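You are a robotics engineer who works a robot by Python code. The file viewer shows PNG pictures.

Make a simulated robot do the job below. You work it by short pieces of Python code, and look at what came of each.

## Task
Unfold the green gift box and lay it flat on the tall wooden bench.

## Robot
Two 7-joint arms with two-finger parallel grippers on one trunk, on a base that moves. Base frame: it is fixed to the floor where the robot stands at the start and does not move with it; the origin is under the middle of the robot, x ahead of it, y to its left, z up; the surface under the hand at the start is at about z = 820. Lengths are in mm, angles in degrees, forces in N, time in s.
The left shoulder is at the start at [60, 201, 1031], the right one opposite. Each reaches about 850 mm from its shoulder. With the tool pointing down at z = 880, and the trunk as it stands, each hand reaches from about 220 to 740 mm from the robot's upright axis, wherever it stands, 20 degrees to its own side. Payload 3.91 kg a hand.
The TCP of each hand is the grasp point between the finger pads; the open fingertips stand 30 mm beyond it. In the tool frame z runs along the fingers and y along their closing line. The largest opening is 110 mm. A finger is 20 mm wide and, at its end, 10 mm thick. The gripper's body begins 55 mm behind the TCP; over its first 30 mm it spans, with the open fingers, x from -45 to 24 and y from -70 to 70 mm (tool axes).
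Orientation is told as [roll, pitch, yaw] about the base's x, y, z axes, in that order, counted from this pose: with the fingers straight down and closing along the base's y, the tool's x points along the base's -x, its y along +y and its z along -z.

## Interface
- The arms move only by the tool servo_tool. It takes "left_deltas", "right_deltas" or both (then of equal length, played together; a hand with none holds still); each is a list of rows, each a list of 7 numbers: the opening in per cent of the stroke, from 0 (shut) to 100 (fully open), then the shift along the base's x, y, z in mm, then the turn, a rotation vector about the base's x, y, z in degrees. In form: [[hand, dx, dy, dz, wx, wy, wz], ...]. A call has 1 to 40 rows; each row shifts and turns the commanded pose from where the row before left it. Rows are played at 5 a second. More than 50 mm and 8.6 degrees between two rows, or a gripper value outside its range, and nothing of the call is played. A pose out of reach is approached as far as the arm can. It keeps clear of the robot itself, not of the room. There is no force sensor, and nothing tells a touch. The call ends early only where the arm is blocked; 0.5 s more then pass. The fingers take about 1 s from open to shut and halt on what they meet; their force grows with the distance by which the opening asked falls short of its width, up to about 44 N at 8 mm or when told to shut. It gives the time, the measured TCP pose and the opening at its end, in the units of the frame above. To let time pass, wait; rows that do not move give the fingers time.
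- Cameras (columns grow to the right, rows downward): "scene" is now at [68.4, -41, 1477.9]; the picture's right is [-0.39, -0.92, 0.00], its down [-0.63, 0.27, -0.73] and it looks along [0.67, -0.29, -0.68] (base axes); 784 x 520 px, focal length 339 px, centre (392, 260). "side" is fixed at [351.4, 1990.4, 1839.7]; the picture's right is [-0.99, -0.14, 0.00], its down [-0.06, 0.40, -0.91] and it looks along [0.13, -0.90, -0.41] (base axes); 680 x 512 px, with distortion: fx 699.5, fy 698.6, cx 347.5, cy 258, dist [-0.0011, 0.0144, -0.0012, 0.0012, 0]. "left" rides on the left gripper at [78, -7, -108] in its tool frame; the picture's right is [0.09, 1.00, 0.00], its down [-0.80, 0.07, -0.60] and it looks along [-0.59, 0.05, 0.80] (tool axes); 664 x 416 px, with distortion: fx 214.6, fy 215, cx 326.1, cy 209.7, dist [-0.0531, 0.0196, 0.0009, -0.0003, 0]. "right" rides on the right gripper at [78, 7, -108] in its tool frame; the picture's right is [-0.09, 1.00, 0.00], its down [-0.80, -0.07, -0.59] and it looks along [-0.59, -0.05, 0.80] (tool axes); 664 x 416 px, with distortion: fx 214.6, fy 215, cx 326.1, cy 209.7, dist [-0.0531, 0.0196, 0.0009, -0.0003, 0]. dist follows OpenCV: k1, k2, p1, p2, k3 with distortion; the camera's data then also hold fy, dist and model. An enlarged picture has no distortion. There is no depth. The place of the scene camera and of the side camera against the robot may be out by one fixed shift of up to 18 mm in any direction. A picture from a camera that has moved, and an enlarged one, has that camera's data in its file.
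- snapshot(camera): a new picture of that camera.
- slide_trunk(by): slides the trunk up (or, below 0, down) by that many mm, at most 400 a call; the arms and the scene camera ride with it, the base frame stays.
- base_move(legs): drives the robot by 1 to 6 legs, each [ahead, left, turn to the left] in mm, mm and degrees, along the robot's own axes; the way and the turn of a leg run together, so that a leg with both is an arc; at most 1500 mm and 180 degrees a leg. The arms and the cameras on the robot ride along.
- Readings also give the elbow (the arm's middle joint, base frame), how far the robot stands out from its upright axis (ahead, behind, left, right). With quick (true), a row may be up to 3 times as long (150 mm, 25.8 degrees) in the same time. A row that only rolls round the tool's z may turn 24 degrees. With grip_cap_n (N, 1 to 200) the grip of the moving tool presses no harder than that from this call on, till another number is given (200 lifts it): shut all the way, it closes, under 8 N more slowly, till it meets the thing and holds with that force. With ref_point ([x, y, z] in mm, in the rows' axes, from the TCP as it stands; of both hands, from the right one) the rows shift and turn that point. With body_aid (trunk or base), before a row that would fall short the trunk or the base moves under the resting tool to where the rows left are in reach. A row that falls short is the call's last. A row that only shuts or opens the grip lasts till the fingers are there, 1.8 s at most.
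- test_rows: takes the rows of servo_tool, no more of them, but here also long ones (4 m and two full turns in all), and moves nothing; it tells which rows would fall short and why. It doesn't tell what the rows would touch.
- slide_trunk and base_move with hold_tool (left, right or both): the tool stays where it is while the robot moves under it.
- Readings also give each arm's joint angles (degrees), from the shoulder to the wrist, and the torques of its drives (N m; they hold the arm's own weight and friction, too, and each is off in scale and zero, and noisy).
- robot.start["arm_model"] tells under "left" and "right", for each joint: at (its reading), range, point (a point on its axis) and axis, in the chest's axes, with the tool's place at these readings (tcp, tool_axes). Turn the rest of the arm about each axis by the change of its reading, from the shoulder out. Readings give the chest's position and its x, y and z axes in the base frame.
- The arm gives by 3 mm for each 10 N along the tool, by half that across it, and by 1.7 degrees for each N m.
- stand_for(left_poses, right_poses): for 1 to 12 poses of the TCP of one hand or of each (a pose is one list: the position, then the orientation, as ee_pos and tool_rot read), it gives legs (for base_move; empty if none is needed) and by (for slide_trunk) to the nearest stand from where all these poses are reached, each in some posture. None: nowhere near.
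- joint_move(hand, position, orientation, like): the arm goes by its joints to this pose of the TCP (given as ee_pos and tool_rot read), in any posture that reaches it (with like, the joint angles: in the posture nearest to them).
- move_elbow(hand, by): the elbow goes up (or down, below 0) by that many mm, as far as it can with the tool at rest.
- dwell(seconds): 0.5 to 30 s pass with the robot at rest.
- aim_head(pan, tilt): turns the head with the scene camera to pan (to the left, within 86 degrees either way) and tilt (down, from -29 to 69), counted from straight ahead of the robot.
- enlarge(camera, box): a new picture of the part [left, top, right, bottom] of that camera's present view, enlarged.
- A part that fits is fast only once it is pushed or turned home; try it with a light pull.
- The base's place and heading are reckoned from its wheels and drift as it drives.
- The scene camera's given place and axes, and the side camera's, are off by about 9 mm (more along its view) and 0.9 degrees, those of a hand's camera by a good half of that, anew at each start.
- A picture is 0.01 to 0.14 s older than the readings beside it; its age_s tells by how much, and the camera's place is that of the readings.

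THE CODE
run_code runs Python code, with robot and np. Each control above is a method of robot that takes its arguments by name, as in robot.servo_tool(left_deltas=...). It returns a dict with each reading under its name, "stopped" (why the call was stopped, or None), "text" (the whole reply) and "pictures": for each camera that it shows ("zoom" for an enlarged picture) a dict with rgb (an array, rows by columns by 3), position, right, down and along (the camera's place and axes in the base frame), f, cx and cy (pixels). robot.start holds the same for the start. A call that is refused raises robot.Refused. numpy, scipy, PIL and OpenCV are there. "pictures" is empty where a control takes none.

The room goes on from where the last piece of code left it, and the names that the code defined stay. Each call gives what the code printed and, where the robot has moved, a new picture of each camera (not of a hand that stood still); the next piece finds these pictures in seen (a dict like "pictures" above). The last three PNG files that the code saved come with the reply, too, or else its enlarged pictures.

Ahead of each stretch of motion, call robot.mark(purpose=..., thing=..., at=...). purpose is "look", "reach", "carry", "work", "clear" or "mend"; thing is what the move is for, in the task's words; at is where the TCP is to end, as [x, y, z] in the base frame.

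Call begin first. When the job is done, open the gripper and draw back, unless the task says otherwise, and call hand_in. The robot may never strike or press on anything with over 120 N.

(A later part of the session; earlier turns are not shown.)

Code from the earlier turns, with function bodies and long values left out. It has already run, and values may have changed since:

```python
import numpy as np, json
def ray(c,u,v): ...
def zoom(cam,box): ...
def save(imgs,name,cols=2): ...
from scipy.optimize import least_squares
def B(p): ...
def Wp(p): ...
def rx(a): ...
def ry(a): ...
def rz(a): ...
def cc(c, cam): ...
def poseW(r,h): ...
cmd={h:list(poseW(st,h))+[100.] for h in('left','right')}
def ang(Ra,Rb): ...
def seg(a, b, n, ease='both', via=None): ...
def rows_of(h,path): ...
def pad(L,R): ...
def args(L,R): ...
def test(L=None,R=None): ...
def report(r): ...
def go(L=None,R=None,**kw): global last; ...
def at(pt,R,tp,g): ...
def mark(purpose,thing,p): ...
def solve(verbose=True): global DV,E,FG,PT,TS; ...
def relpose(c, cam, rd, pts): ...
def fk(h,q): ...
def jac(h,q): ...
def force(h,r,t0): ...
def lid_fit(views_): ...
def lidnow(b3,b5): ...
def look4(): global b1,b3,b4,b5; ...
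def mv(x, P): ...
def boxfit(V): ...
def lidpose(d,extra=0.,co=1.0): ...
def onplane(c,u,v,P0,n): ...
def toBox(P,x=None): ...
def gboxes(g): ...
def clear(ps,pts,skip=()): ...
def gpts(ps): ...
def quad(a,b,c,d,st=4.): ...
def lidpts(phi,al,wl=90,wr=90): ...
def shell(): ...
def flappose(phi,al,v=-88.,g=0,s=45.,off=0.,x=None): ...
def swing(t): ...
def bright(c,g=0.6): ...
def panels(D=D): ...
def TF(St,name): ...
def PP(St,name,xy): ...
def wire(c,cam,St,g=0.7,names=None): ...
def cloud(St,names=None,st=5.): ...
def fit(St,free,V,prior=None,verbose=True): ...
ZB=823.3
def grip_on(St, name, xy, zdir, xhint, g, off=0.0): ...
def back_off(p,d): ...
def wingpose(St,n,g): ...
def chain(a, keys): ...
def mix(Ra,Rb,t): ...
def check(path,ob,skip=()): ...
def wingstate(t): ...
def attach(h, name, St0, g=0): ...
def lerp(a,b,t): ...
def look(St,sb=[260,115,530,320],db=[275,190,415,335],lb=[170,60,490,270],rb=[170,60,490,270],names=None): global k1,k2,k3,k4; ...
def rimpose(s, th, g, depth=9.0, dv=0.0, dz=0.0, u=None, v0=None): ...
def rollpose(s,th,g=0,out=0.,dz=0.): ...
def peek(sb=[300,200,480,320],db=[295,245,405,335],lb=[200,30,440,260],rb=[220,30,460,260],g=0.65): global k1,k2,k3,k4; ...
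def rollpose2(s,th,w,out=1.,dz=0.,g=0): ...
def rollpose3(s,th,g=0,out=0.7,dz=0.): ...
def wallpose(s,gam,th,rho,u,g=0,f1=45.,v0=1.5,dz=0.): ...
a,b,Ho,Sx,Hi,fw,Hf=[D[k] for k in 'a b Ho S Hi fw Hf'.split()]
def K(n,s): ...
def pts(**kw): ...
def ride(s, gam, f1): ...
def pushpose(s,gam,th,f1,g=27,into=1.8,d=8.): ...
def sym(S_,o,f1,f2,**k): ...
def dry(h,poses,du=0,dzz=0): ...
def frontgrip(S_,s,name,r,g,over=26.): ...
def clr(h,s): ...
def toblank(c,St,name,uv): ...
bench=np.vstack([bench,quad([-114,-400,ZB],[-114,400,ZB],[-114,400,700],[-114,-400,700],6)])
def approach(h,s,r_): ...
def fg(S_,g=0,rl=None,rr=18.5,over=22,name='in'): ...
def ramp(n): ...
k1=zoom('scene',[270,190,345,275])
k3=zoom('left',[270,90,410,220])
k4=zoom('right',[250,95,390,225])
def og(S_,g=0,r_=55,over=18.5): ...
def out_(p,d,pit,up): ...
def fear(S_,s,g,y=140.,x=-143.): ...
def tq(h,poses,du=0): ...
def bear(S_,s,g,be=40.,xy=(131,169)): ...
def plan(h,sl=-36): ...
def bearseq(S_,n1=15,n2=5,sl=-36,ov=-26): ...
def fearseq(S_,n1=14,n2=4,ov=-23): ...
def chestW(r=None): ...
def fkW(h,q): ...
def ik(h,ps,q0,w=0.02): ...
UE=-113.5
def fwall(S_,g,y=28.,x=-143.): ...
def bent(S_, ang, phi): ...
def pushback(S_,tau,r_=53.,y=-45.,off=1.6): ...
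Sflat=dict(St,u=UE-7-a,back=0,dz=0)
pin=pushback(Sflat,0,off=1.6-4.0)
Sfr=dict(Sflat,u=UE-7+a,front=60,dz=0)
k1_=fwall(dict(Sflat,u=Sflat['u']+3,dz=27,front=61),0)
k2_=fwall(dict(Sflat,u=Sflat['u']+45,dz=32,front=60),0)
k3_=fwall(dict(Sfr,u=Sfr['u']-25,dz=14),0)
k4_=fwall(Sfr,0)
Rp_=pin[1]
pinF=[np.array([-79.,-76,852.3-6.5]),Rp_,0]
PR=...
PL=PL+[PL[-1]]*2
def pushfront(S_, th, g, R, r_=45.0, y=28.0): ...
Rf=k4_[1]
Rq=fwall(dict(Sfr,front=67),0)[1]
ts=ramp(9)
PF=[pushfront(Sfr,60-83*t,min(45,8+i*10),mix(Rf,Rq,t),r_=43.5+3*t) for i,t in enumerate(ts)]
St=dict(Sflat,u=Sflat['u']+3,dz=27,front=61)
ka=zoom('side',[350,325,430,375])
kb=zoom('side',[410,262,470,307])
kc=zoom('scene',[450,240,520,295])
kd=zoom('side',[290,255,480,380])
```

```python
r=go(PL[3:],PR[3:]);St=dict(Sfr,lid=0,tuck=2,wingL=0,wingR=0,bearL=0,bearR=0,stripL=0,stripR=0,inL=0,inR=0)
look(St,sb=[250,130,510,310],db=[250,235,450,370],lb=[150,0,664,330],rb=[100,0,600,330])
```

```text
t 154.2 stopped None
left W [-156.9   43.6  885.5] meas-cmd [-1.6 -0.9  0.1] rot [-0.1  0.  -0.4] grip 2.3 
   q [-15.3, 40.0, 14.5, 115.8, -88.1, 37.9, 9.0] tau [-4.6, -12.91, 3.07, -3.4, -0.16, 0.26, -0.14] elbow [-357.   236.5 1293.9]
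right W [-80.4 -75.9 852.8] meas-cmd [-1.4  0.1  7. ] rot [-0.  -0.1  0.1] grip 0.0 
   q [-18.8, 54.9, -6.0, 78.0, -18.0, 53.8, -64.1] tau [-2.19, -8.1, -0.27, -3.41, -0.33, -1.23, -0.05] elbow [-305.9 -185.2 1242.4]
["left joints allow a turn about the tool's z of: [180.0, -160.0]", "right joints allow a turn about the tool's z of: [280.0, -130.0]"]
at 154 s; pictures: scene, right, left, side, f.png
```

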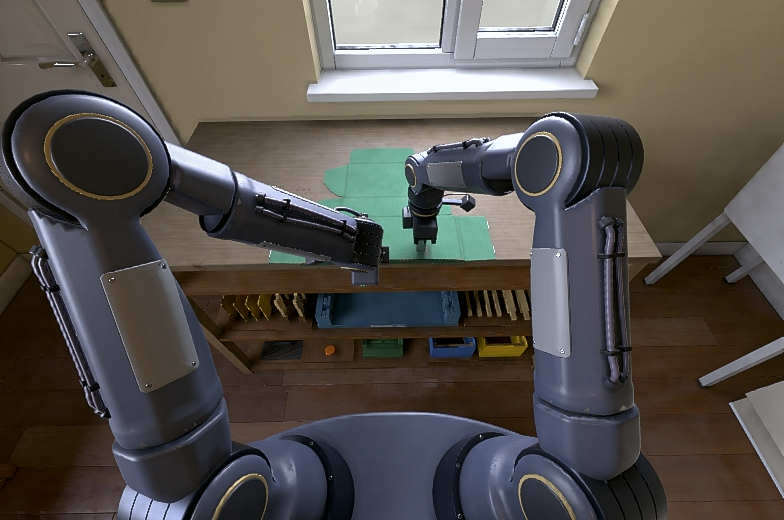

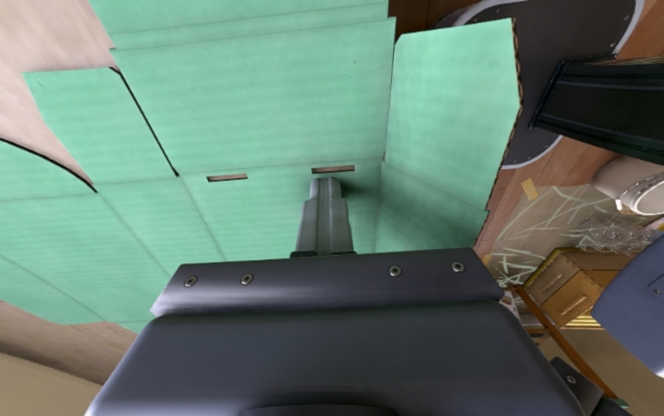

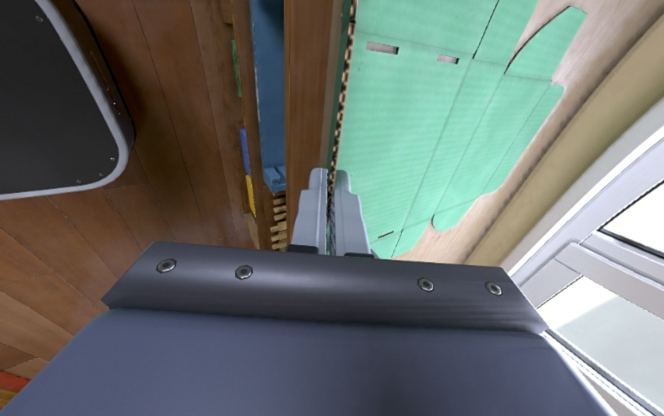

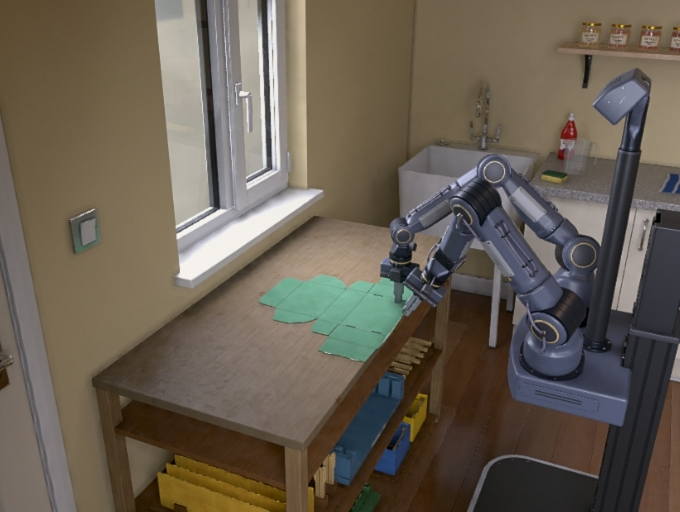

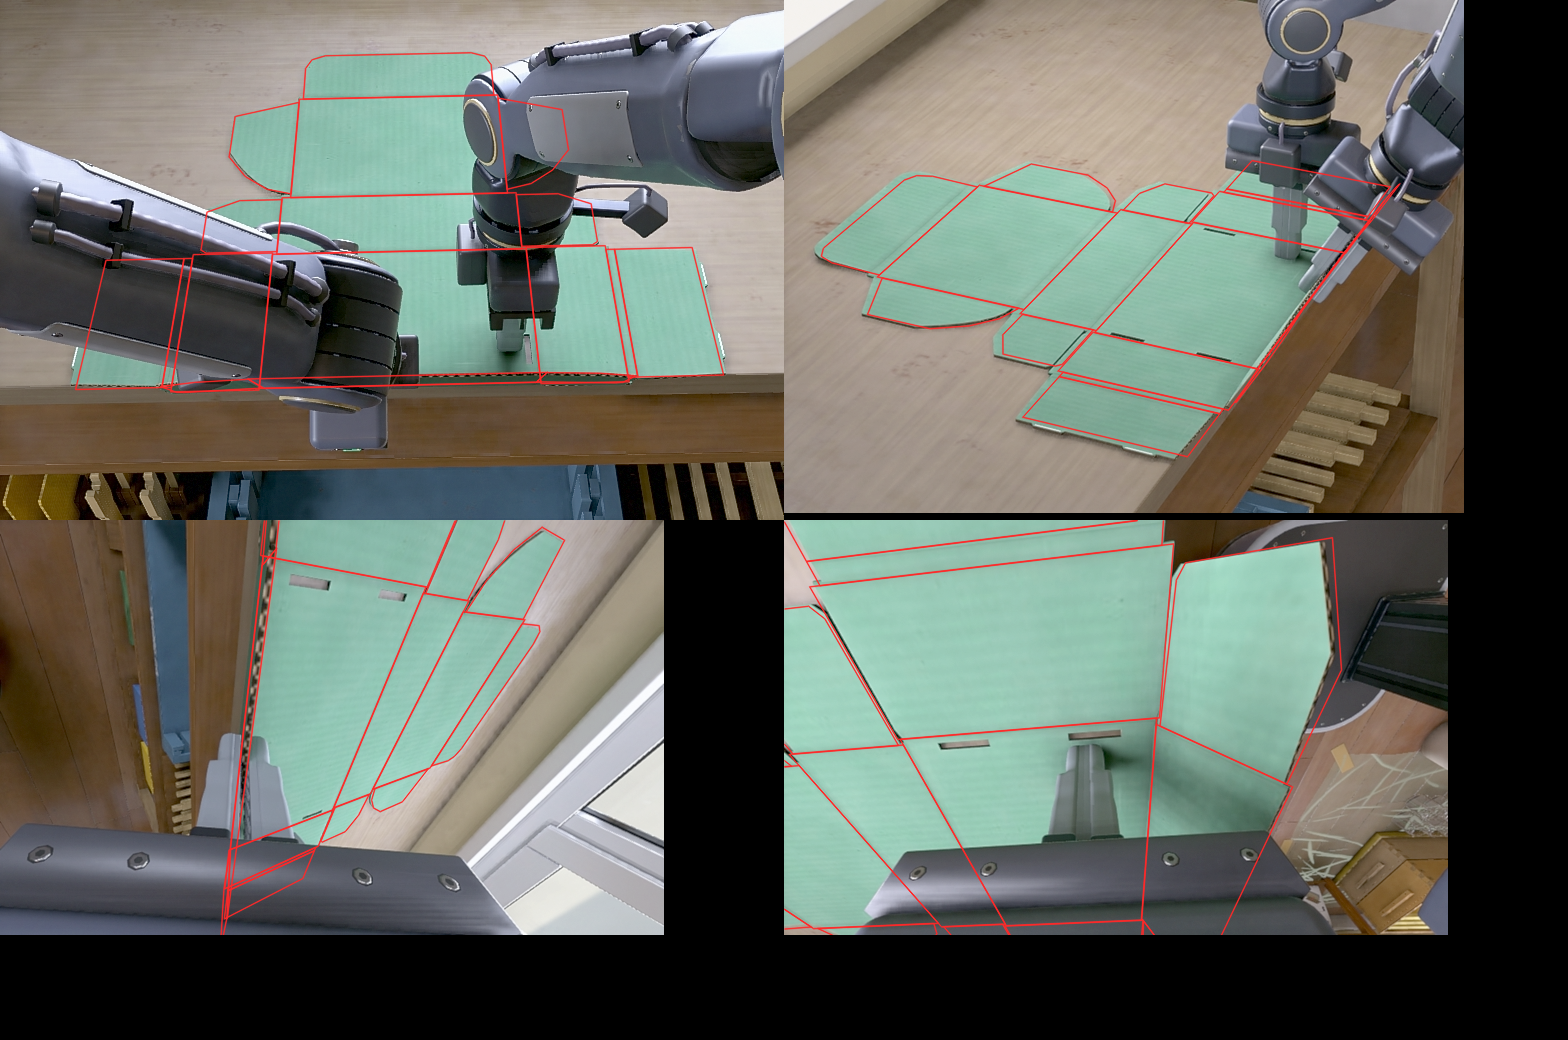

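```python
op=[cmd['left'][0],cmd['left'][1],20]
ts=ramp(9)
PF=[op]+[pushfront(Sfr,62-87*t,min(45,26+i*6),mix(Rf,Rq,t),r_=43.5+3*t) for i,t in enumerate(ts)]
print([np.round(p[0]) for p in PF])
mark('work','front wall of the green gift box',PF[-1][0])
r=go(PF,None);St=dict(St,front=-25)
look(St,sb=[250,180,510,320],db=[340,270,460,375],lb=[150,0,550,300],rb=[250,0,664,330])
```

```text
[array([-155.,   44.,  885.]), array([-169.,   45.,  878.]), array([-178.,   45.,  872.]), array([-187.,   45.,  865.]), array([-194.,   45.,  857.]), array([-198.,   45.,  850.]), array([-200.,   45.,  842.]), array([-200.,   45.,  834.]), array([-198.,   45.,  825.]), array([-196.,   45.,  822.])]
t 157.0 stopped None
left W [-196.4   44.3  823.6] meas-cmd [ 0.1 -0.3  2.1] rot [-0.1  0.  -0.4] grip 48.6 
   q [-14.1, 47.2, 13.8, 119.4, -93.5, 36.1, 17.0] tau [-3.68, -12.38, 2.46, -2.19, 0.0, 0.2, -0.05] elbow [-327.2  222.1 1263.7]
right W [-80.2 -75.9 852.7] meas-cmd [-1.2  0.1  6.9] rot [0.  0.1 0.1] grip 0.0 
   q [-18.7, 54.9, -6.0, 77.7, -17.9, 54.1, -64.2] tau [-2.59, -8.82, -0.61, -3.11, -0.4, -1.26, 0.01] elbow [-308.  -183.3 1239.4]
["left joints allow a turn about the tool's z of: [190.0, -150.0]"]
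at 157 s; pictures: scene, left, side, f.png
```

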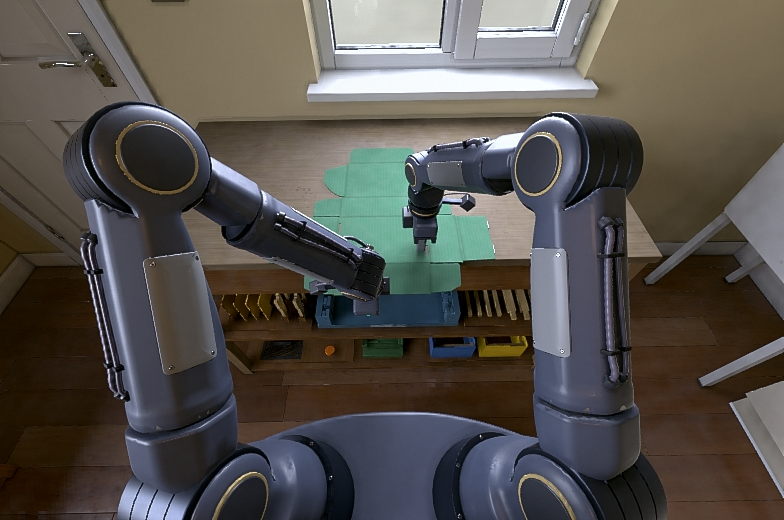

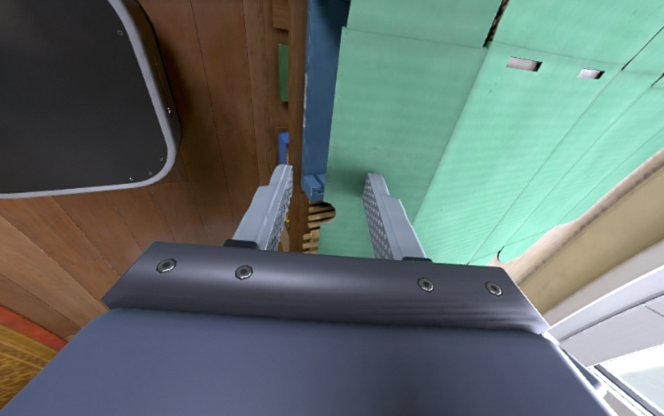

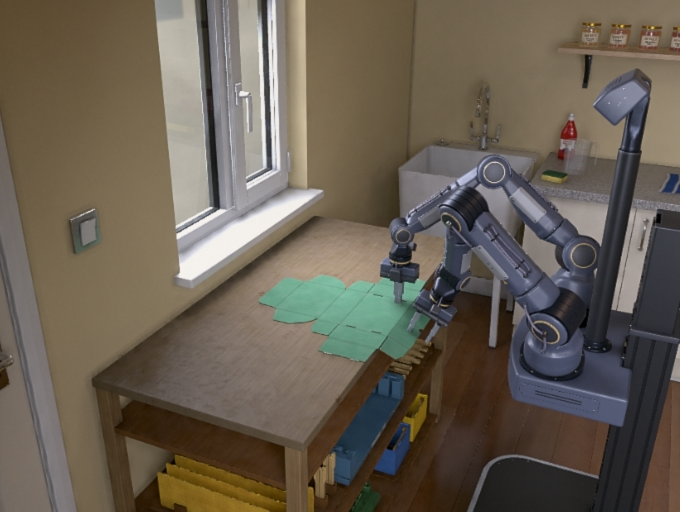

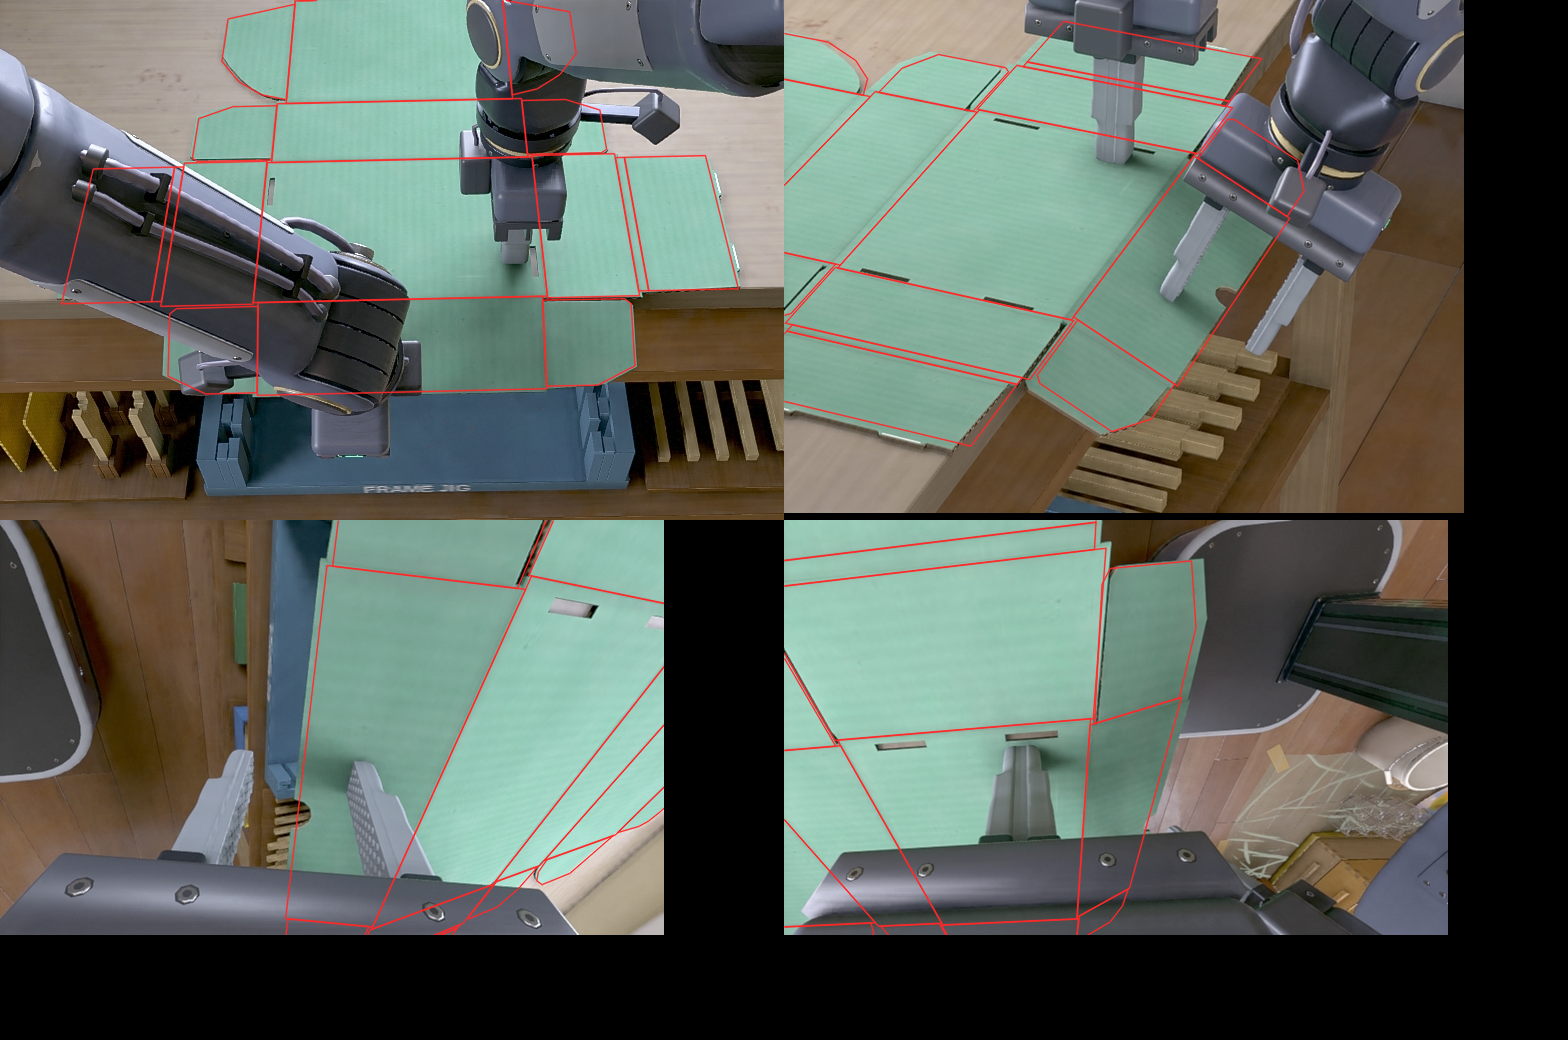

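```python
PG=[pushfront(Sfr,th,45,Rq,r_=46.5) for th in(-28,-22,-9,5,14)]
print([np.round(p[0]) for p in PG])
mark('work','front wall of the green gift box',PG[-1][0])
r=go(PG,None);St=dict(St,front=0)
look(St,sb=[250,180,510,320],db=[340,290,440,375],lb=[200,0,550,280],rb=[300,0,600,260])
```

```text
[array([-195.,   45.,  819.]), array([-197.,   45.,  824.]), array([-200.,   45.,  834.]), array([-200.,   45.,  845.]), array([-198.,   45.,  853.])]
t 158.3 stopped None
left W [-199.9   44.7  853.2] meas-cmd [-1.6  0.1  0.7] rot [-0.3  0.  -0.3] grip 48.9 
   q [-14.2, 42.2, 16.1, 119.7, -85.1, 37.5, 9.6] tau [-3.8, -12.07, 2.95, -3.23, -0.22, 0.12, -0.08] elbow [-346.2  233.7 1280.8]
right W [-80.2 -75.9 852.7] meas-cmd [-1.2  0.1  6.9] rot [0.  0.1 0.1] grip 0.0 
   q [-18.7, 54.9, -6.0, 77.7, -17.9, 54.2, -64.2] tau [-2.35, -8.51, -0.06, -3.24, -0.35, -1.28, -0.02] elbow [-308.  -183.3 1239.4]
["left joints allow a turn about the tool's z of: [180.0, -300.0]"]
at 158 s; pictures: scene, left, side, f.png
```

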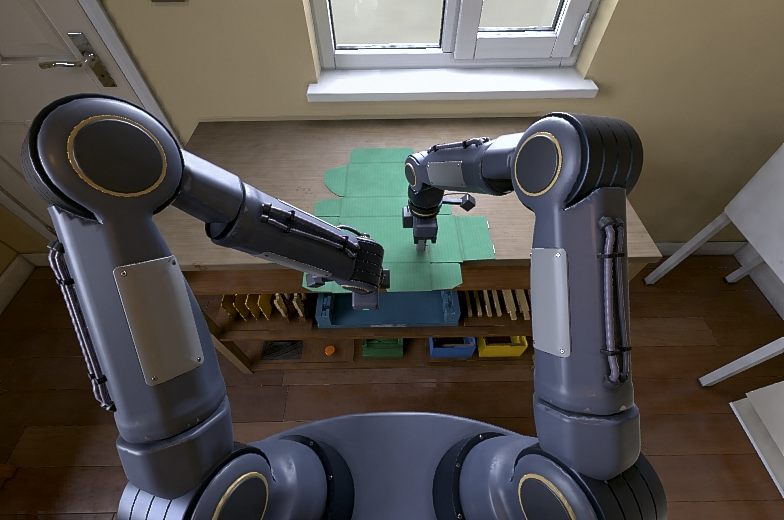

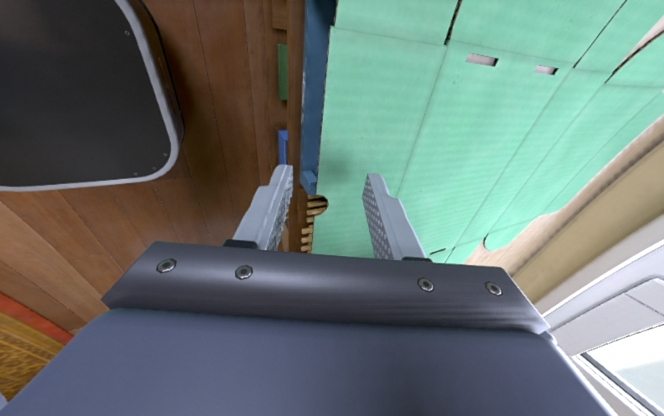

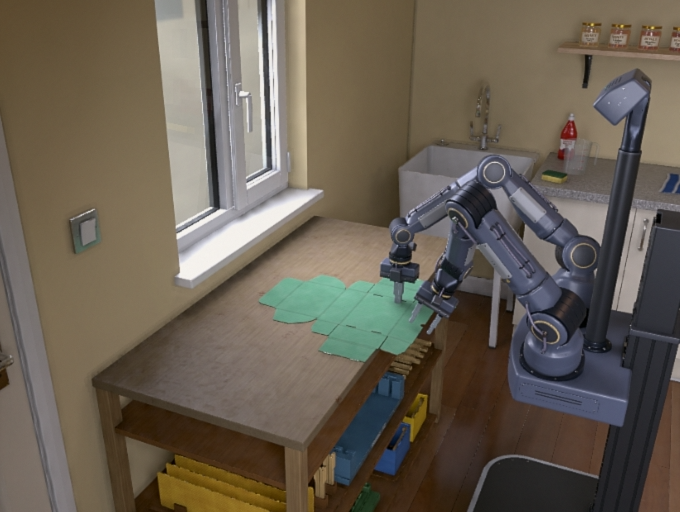

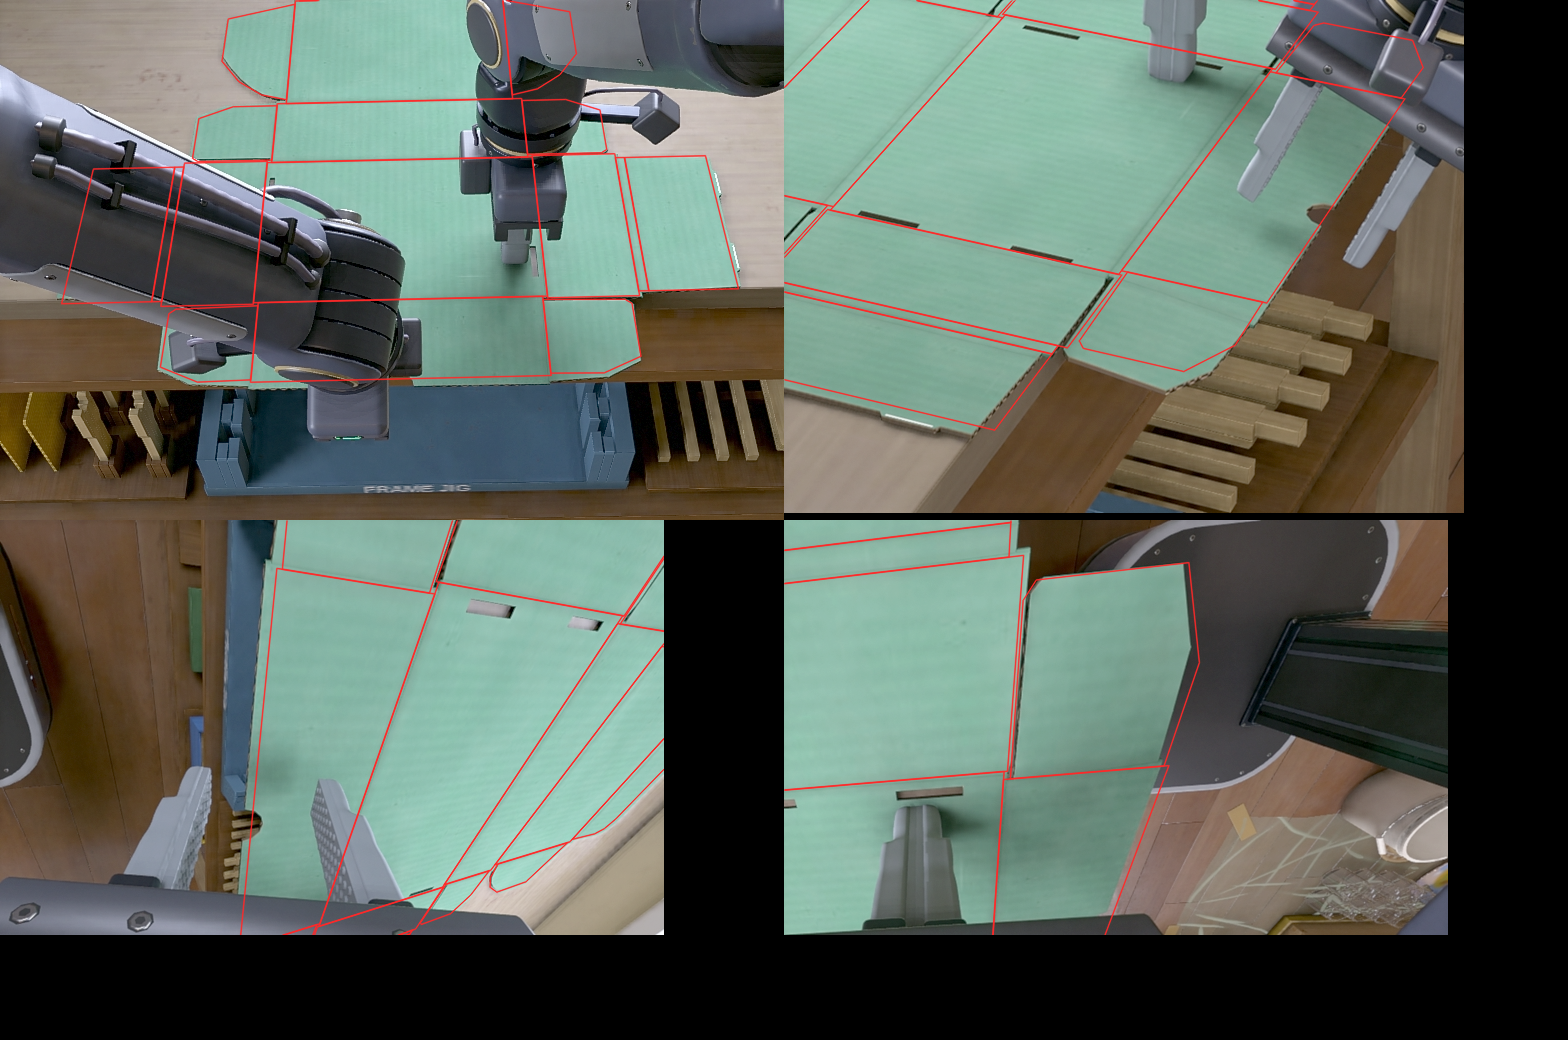

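```python
cL=cc(k3,'left');cR=cc(k4,'right');cS=cc(k1,'scene')
obs=[(cL,(266,45)),(cL,(246,285)),(cR,(376,243)),(cR,(343,380)),(cS,(480,383))]
def f(x):
    o=[]
    for c,uv in obs:
        p,d=ray(c,*uv);t=((x[0]-p[0])*d[0]+(x[1]-p[2])*d[2])/(d[0]**2+d[2]**2);q=p+t*d
        o+=[(q[0]-x[0])*(1 if c is not cS else .5),(q[2]-x[1])*(1 if c is not cS else .5)]
    return o
s_=least_squares(f,[-193,820]);print(s_.x,np.round(s_.fun,1))
tipU,tipZ=s_.x[0],s_.x[1]-1.5
Rs=fwall(dict(Sfr,front=62),0)[1];sy=np.sign(Rs[0,1]);G=45
def scoop(u,z,g=G,up=9.): return at([u,44.5,z],Rs,(0,-sy*g*1.102/2,26.5-up),g)
c1=scoop(tipU-7,tipZ);c2=scoop(tipU+3,tipZ+9);c3=scoop(tipU+22,ZB+20);c4=scoop(-80,ZB+19)
PLs=chain(cmd['left'],[(c1,3),(c2,2),(c3,2),(c4,6)])
for p in PLs:
    inner=p[0]+p[1]@[0,sy*G*1.102/2,28];low=p[0]+p[1]@[0,-sy*(G*1.102/2+10),28];ct=p[0]+p[1]@[0,-sy*G*1.102/2,17.5]
    print(np.round(ct,1),'inner tip',np.round(inner,1),'lowest',np.round(low,1))
```

```text
[-194.2  822.6] [ 0.2  0.1 -0.  -0.   3.1 -2.2 -2.9  2.3 -0.5 -0.3]
[-210.5   44.5  823.2] inner tip [-161.    44.5  834.4] lowest [-215.2   44.6  809.5]
[-206.    44.5  821.7] inner tip [-156.9   44.4  834.2] lowest [-210.3   44.5  807.8]
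[-201.2   44.5  821.1] inner tip [-152.5   44.4  835.1] lowest [-205.1   44.5  807.1]
[-196.7   44.5  824.2] inner tip [-148.    44.4  838.3] lowest [-200.6   44.5  810.3]
[-191.2   44.5  830.1] inner tip [-142.5   44.4  844.1] lowest [-195.1   44.5  816.1]
[-182.9   44.5  838. ] inner tip [-134.1   44.4  852. ] lowest [-186.8   44.5  824.1]
[-172.2   44.5  843.3] inner tip [-123.5   44.4  857.3] lowest [-176.1   44.5  829.3]
[-160.2   44.5  843.3] inner tip [-111.5   44.4  857.3] lowest [-164.1   44.5  829.3]
[-147.    44.5  843.3] inner tip [-98.3  44.4 857.3] lowest [-150.9   44.5  829.3]
[-132.4   44.5  843.2] inner tip [-83.7  44.4 857.2] lowest [-136.3   44.5  829.2]
[-116.4   44.5  843. ] inner tip [-67.7  44.4 857. ] lowest [-120.3   44.5  829. ]
[-99.   44.5 842.7] inner tip [-50.3  44.4 856.7] lowest [-102.9   44.5  828.8]
[-80.   44.5 842.3] inner tip [-31.3  44.4 856.3] lowest [-83.9  44.5 828.3]
at 158 s; pictures: none, as the robot has not moved
```

```python
c1=scoop(tipU-6,tipZ,up=10);c2=scoop(tipU+2,tipZ+11,up=10);c3=scoop(tipU+15,ZB+20,up=10);c3b=scoop(-105,ZB+20,up=10);c4=scoop(-80,ZB+19,up=10)
PLs=chain(cmd['left'],[(c1,3),(c2,2),(c3,2),(c3b,4),(c4,2)])
Rr_=cmd['right'][1]
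PRs=chain(cmd['right'],[([np.array([-82.,-82,885]),Rr_,0],3),([np.array([-115.,-170,960]),rz(-10)@Rr_,50],5),([np.array([-190.,-250,1000]),rz(-25)@Rr_,100],5)])
print([round(float((p[0]+p[1]@[0,-sy*(G*1.102/2+10),28])[2]),1) for p in PLs])
t=robot.test_rows(**args(PLs,PRs))['text'];print(t)
if t.startswith('every row'):
    mark('carry','unfolded green gift box',PLs[-1][0])
    r=go(PLs,PRs);St=dict(St,u=St['u']+114,front=0)
    look(St,sb=[250,120,510,300],db=[225,235,425,370],lb=[200,0,600,300],rb=[0,0,664,416])
```

```text
[808.9, 807.0, 806.2, 810.3, 817.2, 824.2, 828.5, 828.5, 828.5, 828.5, 828.5, 828.1, 827.5]
every row is in reach
t 161.4 stopped None
left W [-67.4  43.6 869.1] meas-cmd [-1.6 -0.9  0.6] rot [-0.1  0.5 -0.3] grip 48.9 
   q [-9.4, 49.3, 15.8, 96.6, -76.6, 38.4, -12.6] tau [-4.86, -15.62, 3.39, -4.2, -0.4, -0.25, -0.14] elbow [-314.6  236.2 1249.6]
right W [-191.3 -249.  1000.6] meas-cmd [-1.3  1.   0.6] rot [ 0.3 -0.3 -0.1] grip 109.9 
   q [-14.9, 17.4, -14.9, 99.6, -17.1, 64.4, -57.2] tau [-2.64, -8.02, 1.29, -5.88, -0.02, 0.04, -0.08] elbow [-474.  -288.4 1339.4]
["left joints allow a turn about the tool's z of: [160.0, -290.0]", "right joints allow a turn about the tool's z of: [300.0, -120.0]"]
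at 161 s; pictures: scene, right, left, side, f.png
```

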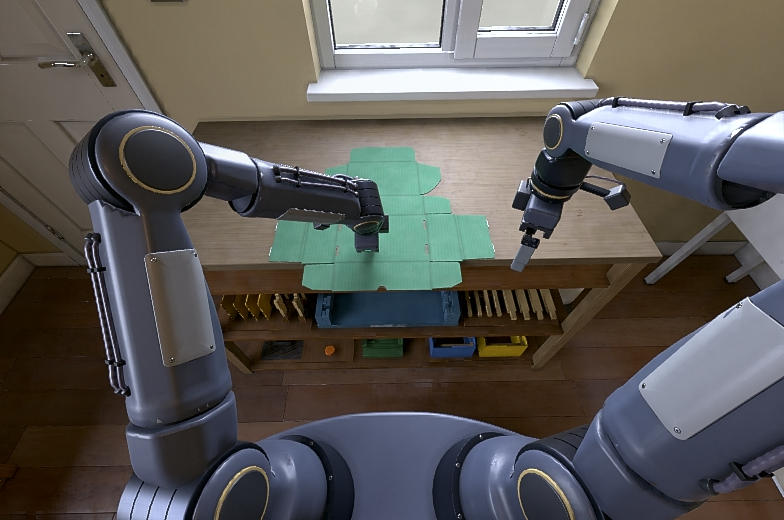

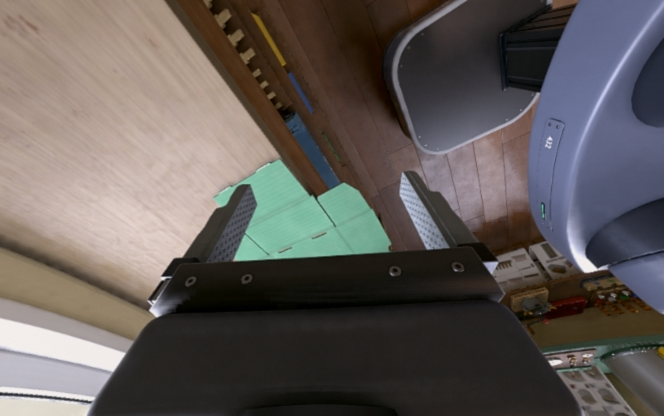

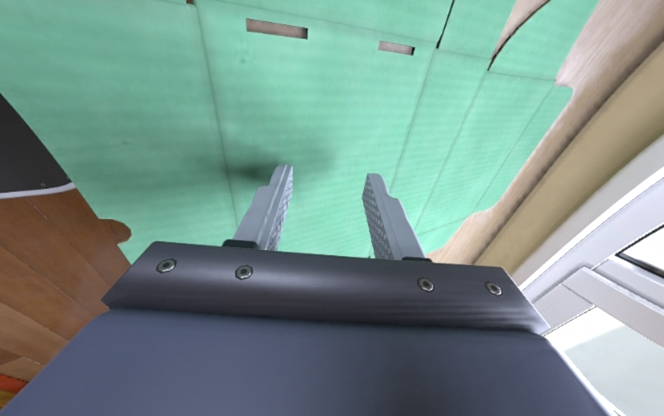

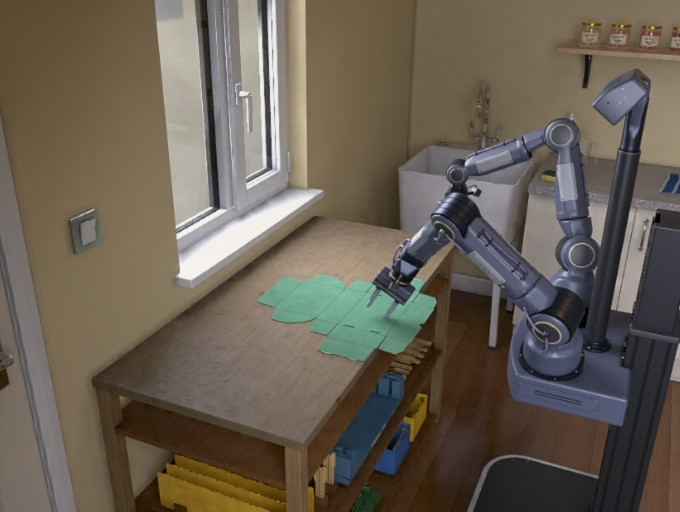

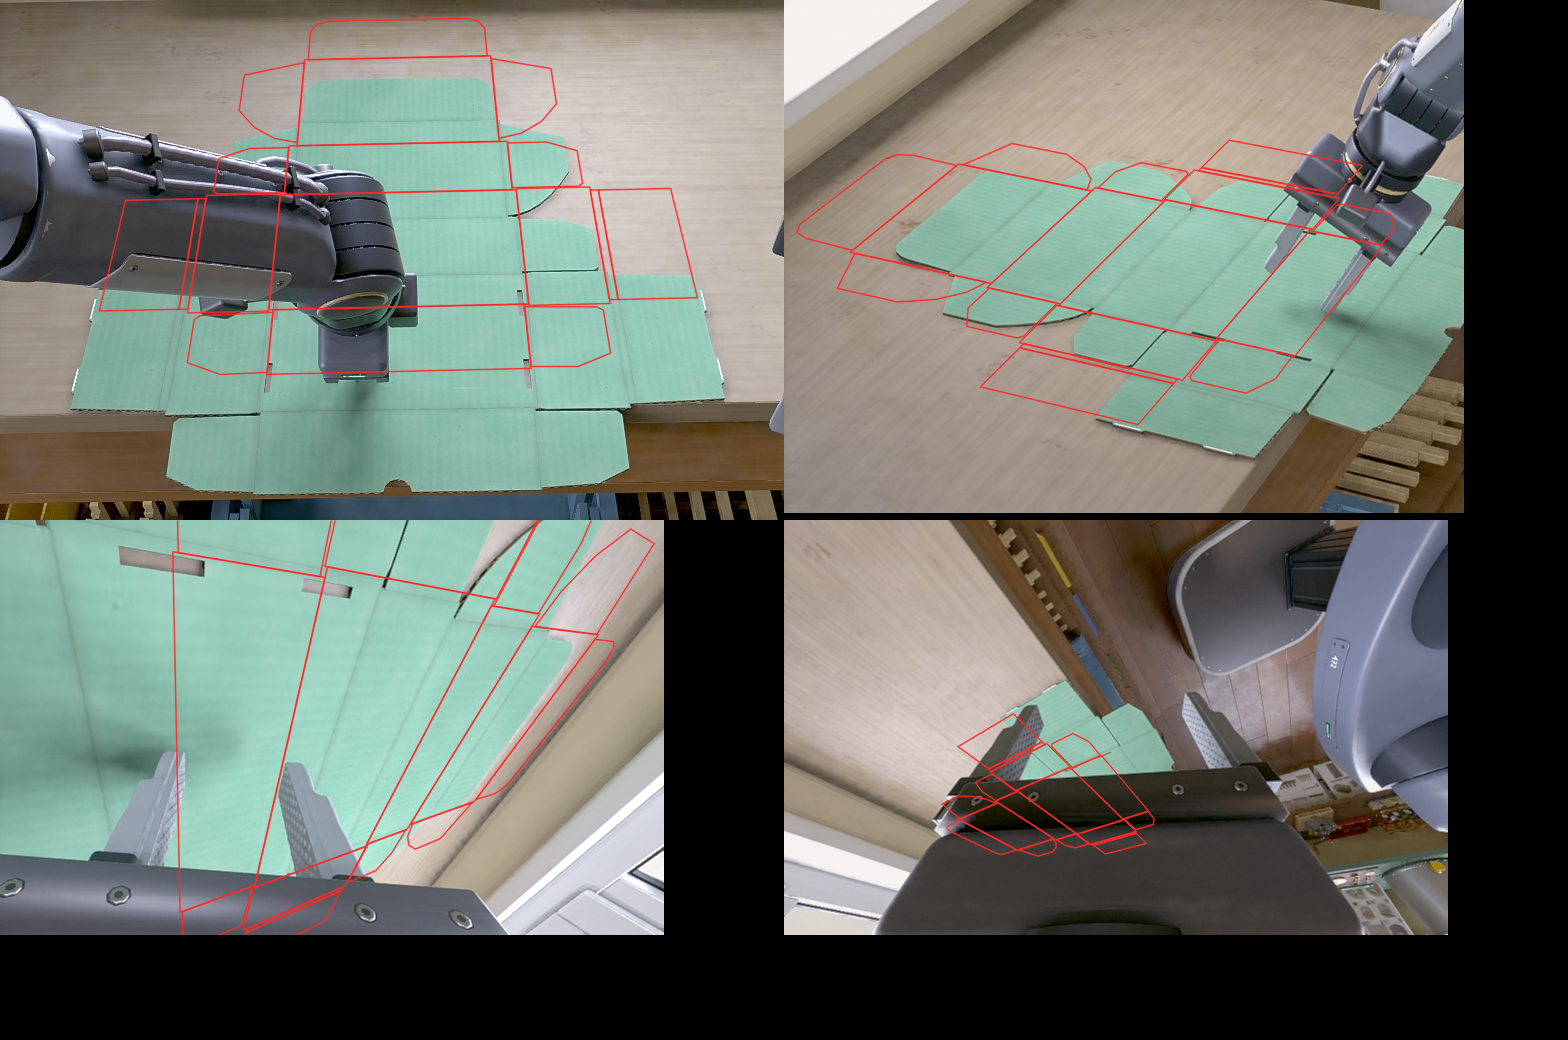

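```python
St=dict(St,u=St['u']-114+2,front=-3.5)
ks=zoom('scene',[255,200,505,300]);cS=cc(ks,'scene')
ka=zoom('side',[365,335,415,370])
save([wire(ks,'scene',St),bright(ka,.7),bright(ks,.7)],'f.png')
```

```text
at 161 s; pictures: f.png
```

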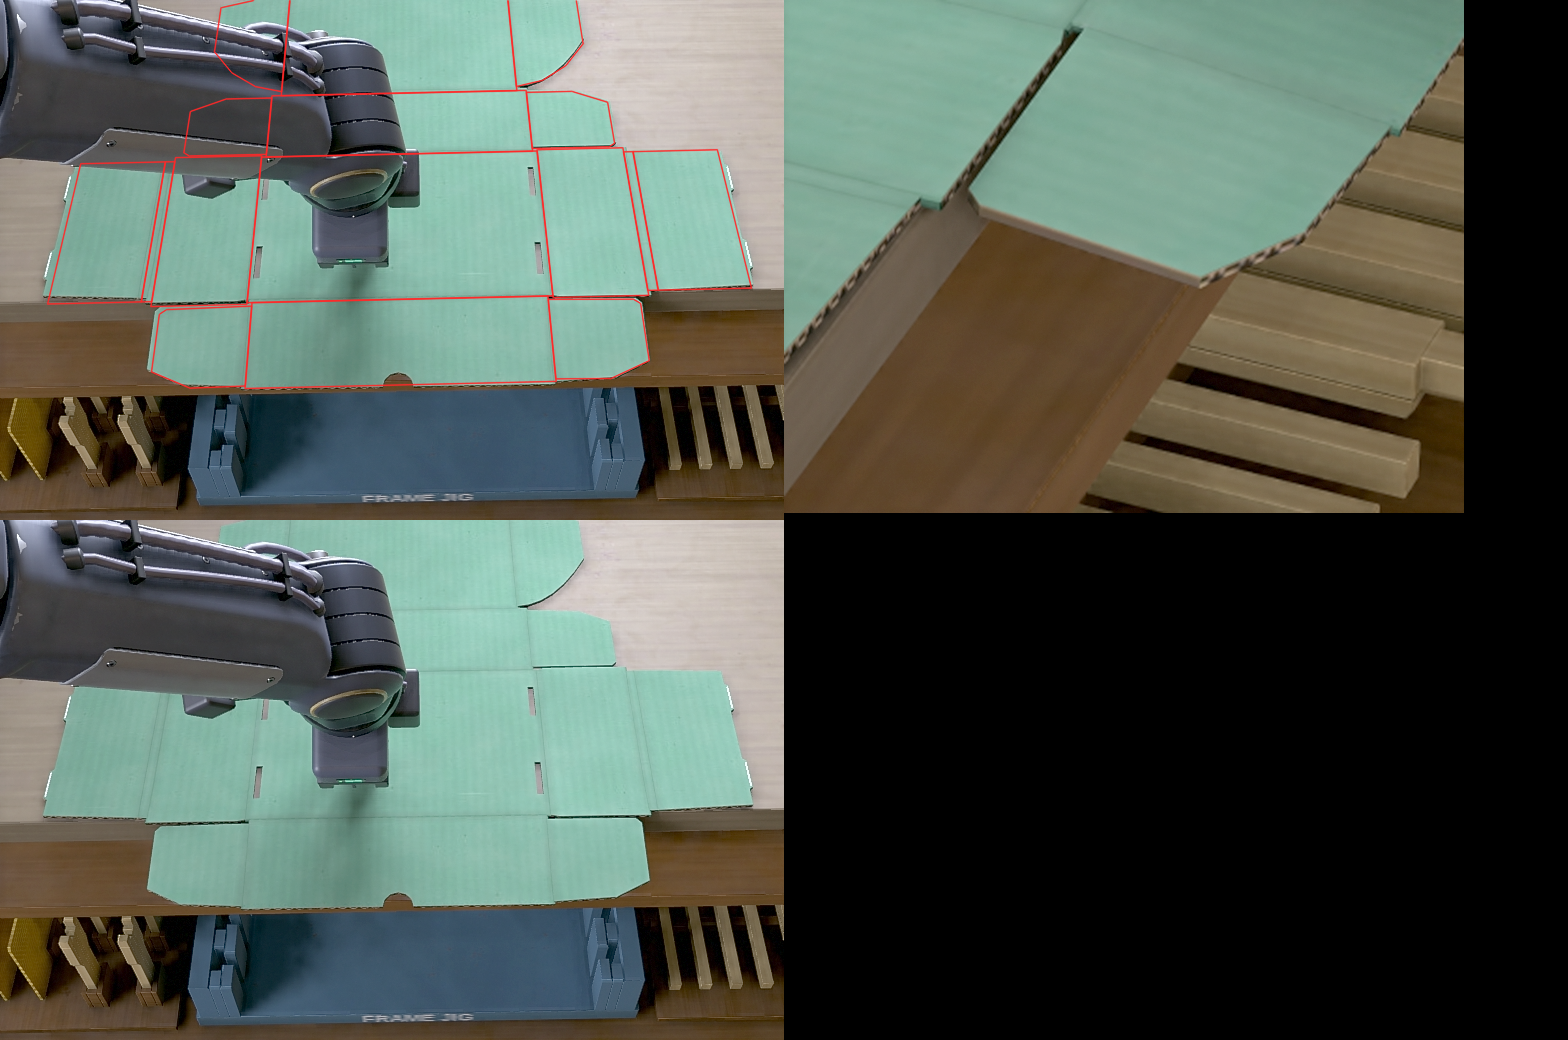

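```python
St=dict(St,u=St['u']+0.5,yaw=-0.35)
tipU,tipZ=-191.5,821.
Rk=fwall(dict(Sfr,front=40),0)[1]
def fork(u,z,g,Dp,R=Rk): return at([u,46.,z],R,(0,-sy*g*1.102/2,27-Dp),g)
kk=[(fork(-150,846,40,0,mix(Rs,Rk,.45)),3),(fork(-200,838,34,0,mix(Rs,Rk,.9)),3),(fork(-203,814,30,0),2),(fork(tipU-1.5,tipZ-3,30,21),3)]
PK=chain(cmd['left'],kk)
ob=np.vstack([cloud(St,st=3),bench])
check(PK,ob)
fine=[q for a_,b_ in zip([cmd['left']]+PK[:-1],PK) for q in seg(a_,b_,3,ease=None)];print(min(clear(p,ob)[0] for p in fine[:-4]))
nxt=[fork(tipU,tipZ,17,21),fork(tipU+3,ZB+20,17,21),fork(tipU+20,ZB+28,17,21),fork(-80,ZB+27,17,21),fork(-92,ZB+22,30,8,Rs)]
print(tq('left',PK+nxt));test(PK,None)
print([round(gpts(p)[:,2].min(),1) for p in nxt])
```

```text
[(8.0, 'tip-'), (12.9, 'tip-'), (15.6, 'tip-'), (15.8, 'tip-'), (15.2, 'tip-'), (18.0, 'tip-'), (13.0, 'tip-'), (15.0, 'tip-'), (11.8, 'tip+'), (7.9, 'tip+'), (4.8, 'tip-')] zmin 796
3.9
every row is in reach
left_deltas 11 max step 31.5 3.3
every row is in reach
[np.float64(798.6), np.float64(820.9), np.float64(828.9), np.float64(827.9), np.float64(831.8)]
at 161 s; pictures: scene, side
```

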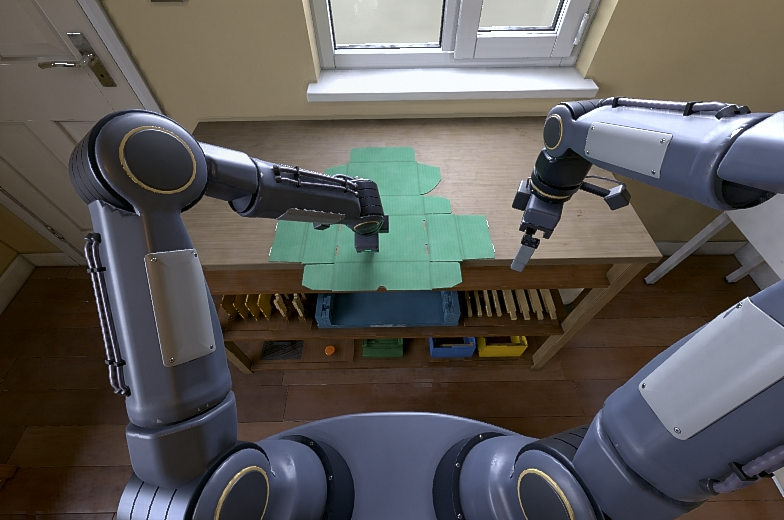

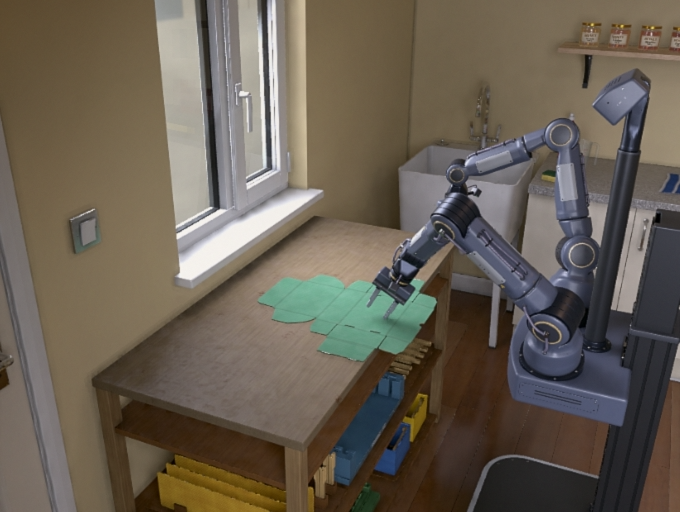

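```python
mark('mend','front wall of the unfolded green gift box',PK[-1][0])
r=go(PK,None)
k2=zoom('side',[385,305,445,350]);k3=zoom('left',[260,110,410,260])
save([bright(k2,.7),wire(k3,'left',St,names=['front'])],'f.png')
```

```text
t 164.1 stopped None
left W [-188.1   45.2  835.1] meas-cmd [-1.1 -0.8  0.6] rot [-0.3  0.4 -0.4] grip 32.7 
   q [-18.6, 53.9, 11.0, 130.1, -135.8, 61.1, 59.8] tau [-3.99, -12.97, 2.2, -0.73, -0.45, 0.85, -0.04] elbow [-307.5  183.9 1246.4]
right W [-191.1 -250.1 1000.6] meas-cmd [-1.1 -0.1  0.6] rot [ 0.2 -0.1 -0.1] grip 109.9 
   q [-14.8, 17.6, -15.0, 99.5, -17.1, 64.4, -57.3] tau [-3.58, -8.88, 1.26, -5.61, 0.03, 0.05, -0.01] elbow [-472.5 -288.8 1339.7]
["left joints allow a turn about the tool's z of: [290.0, -180.0]"]
at 164 s; pictures: scene, left, side, f.png
```

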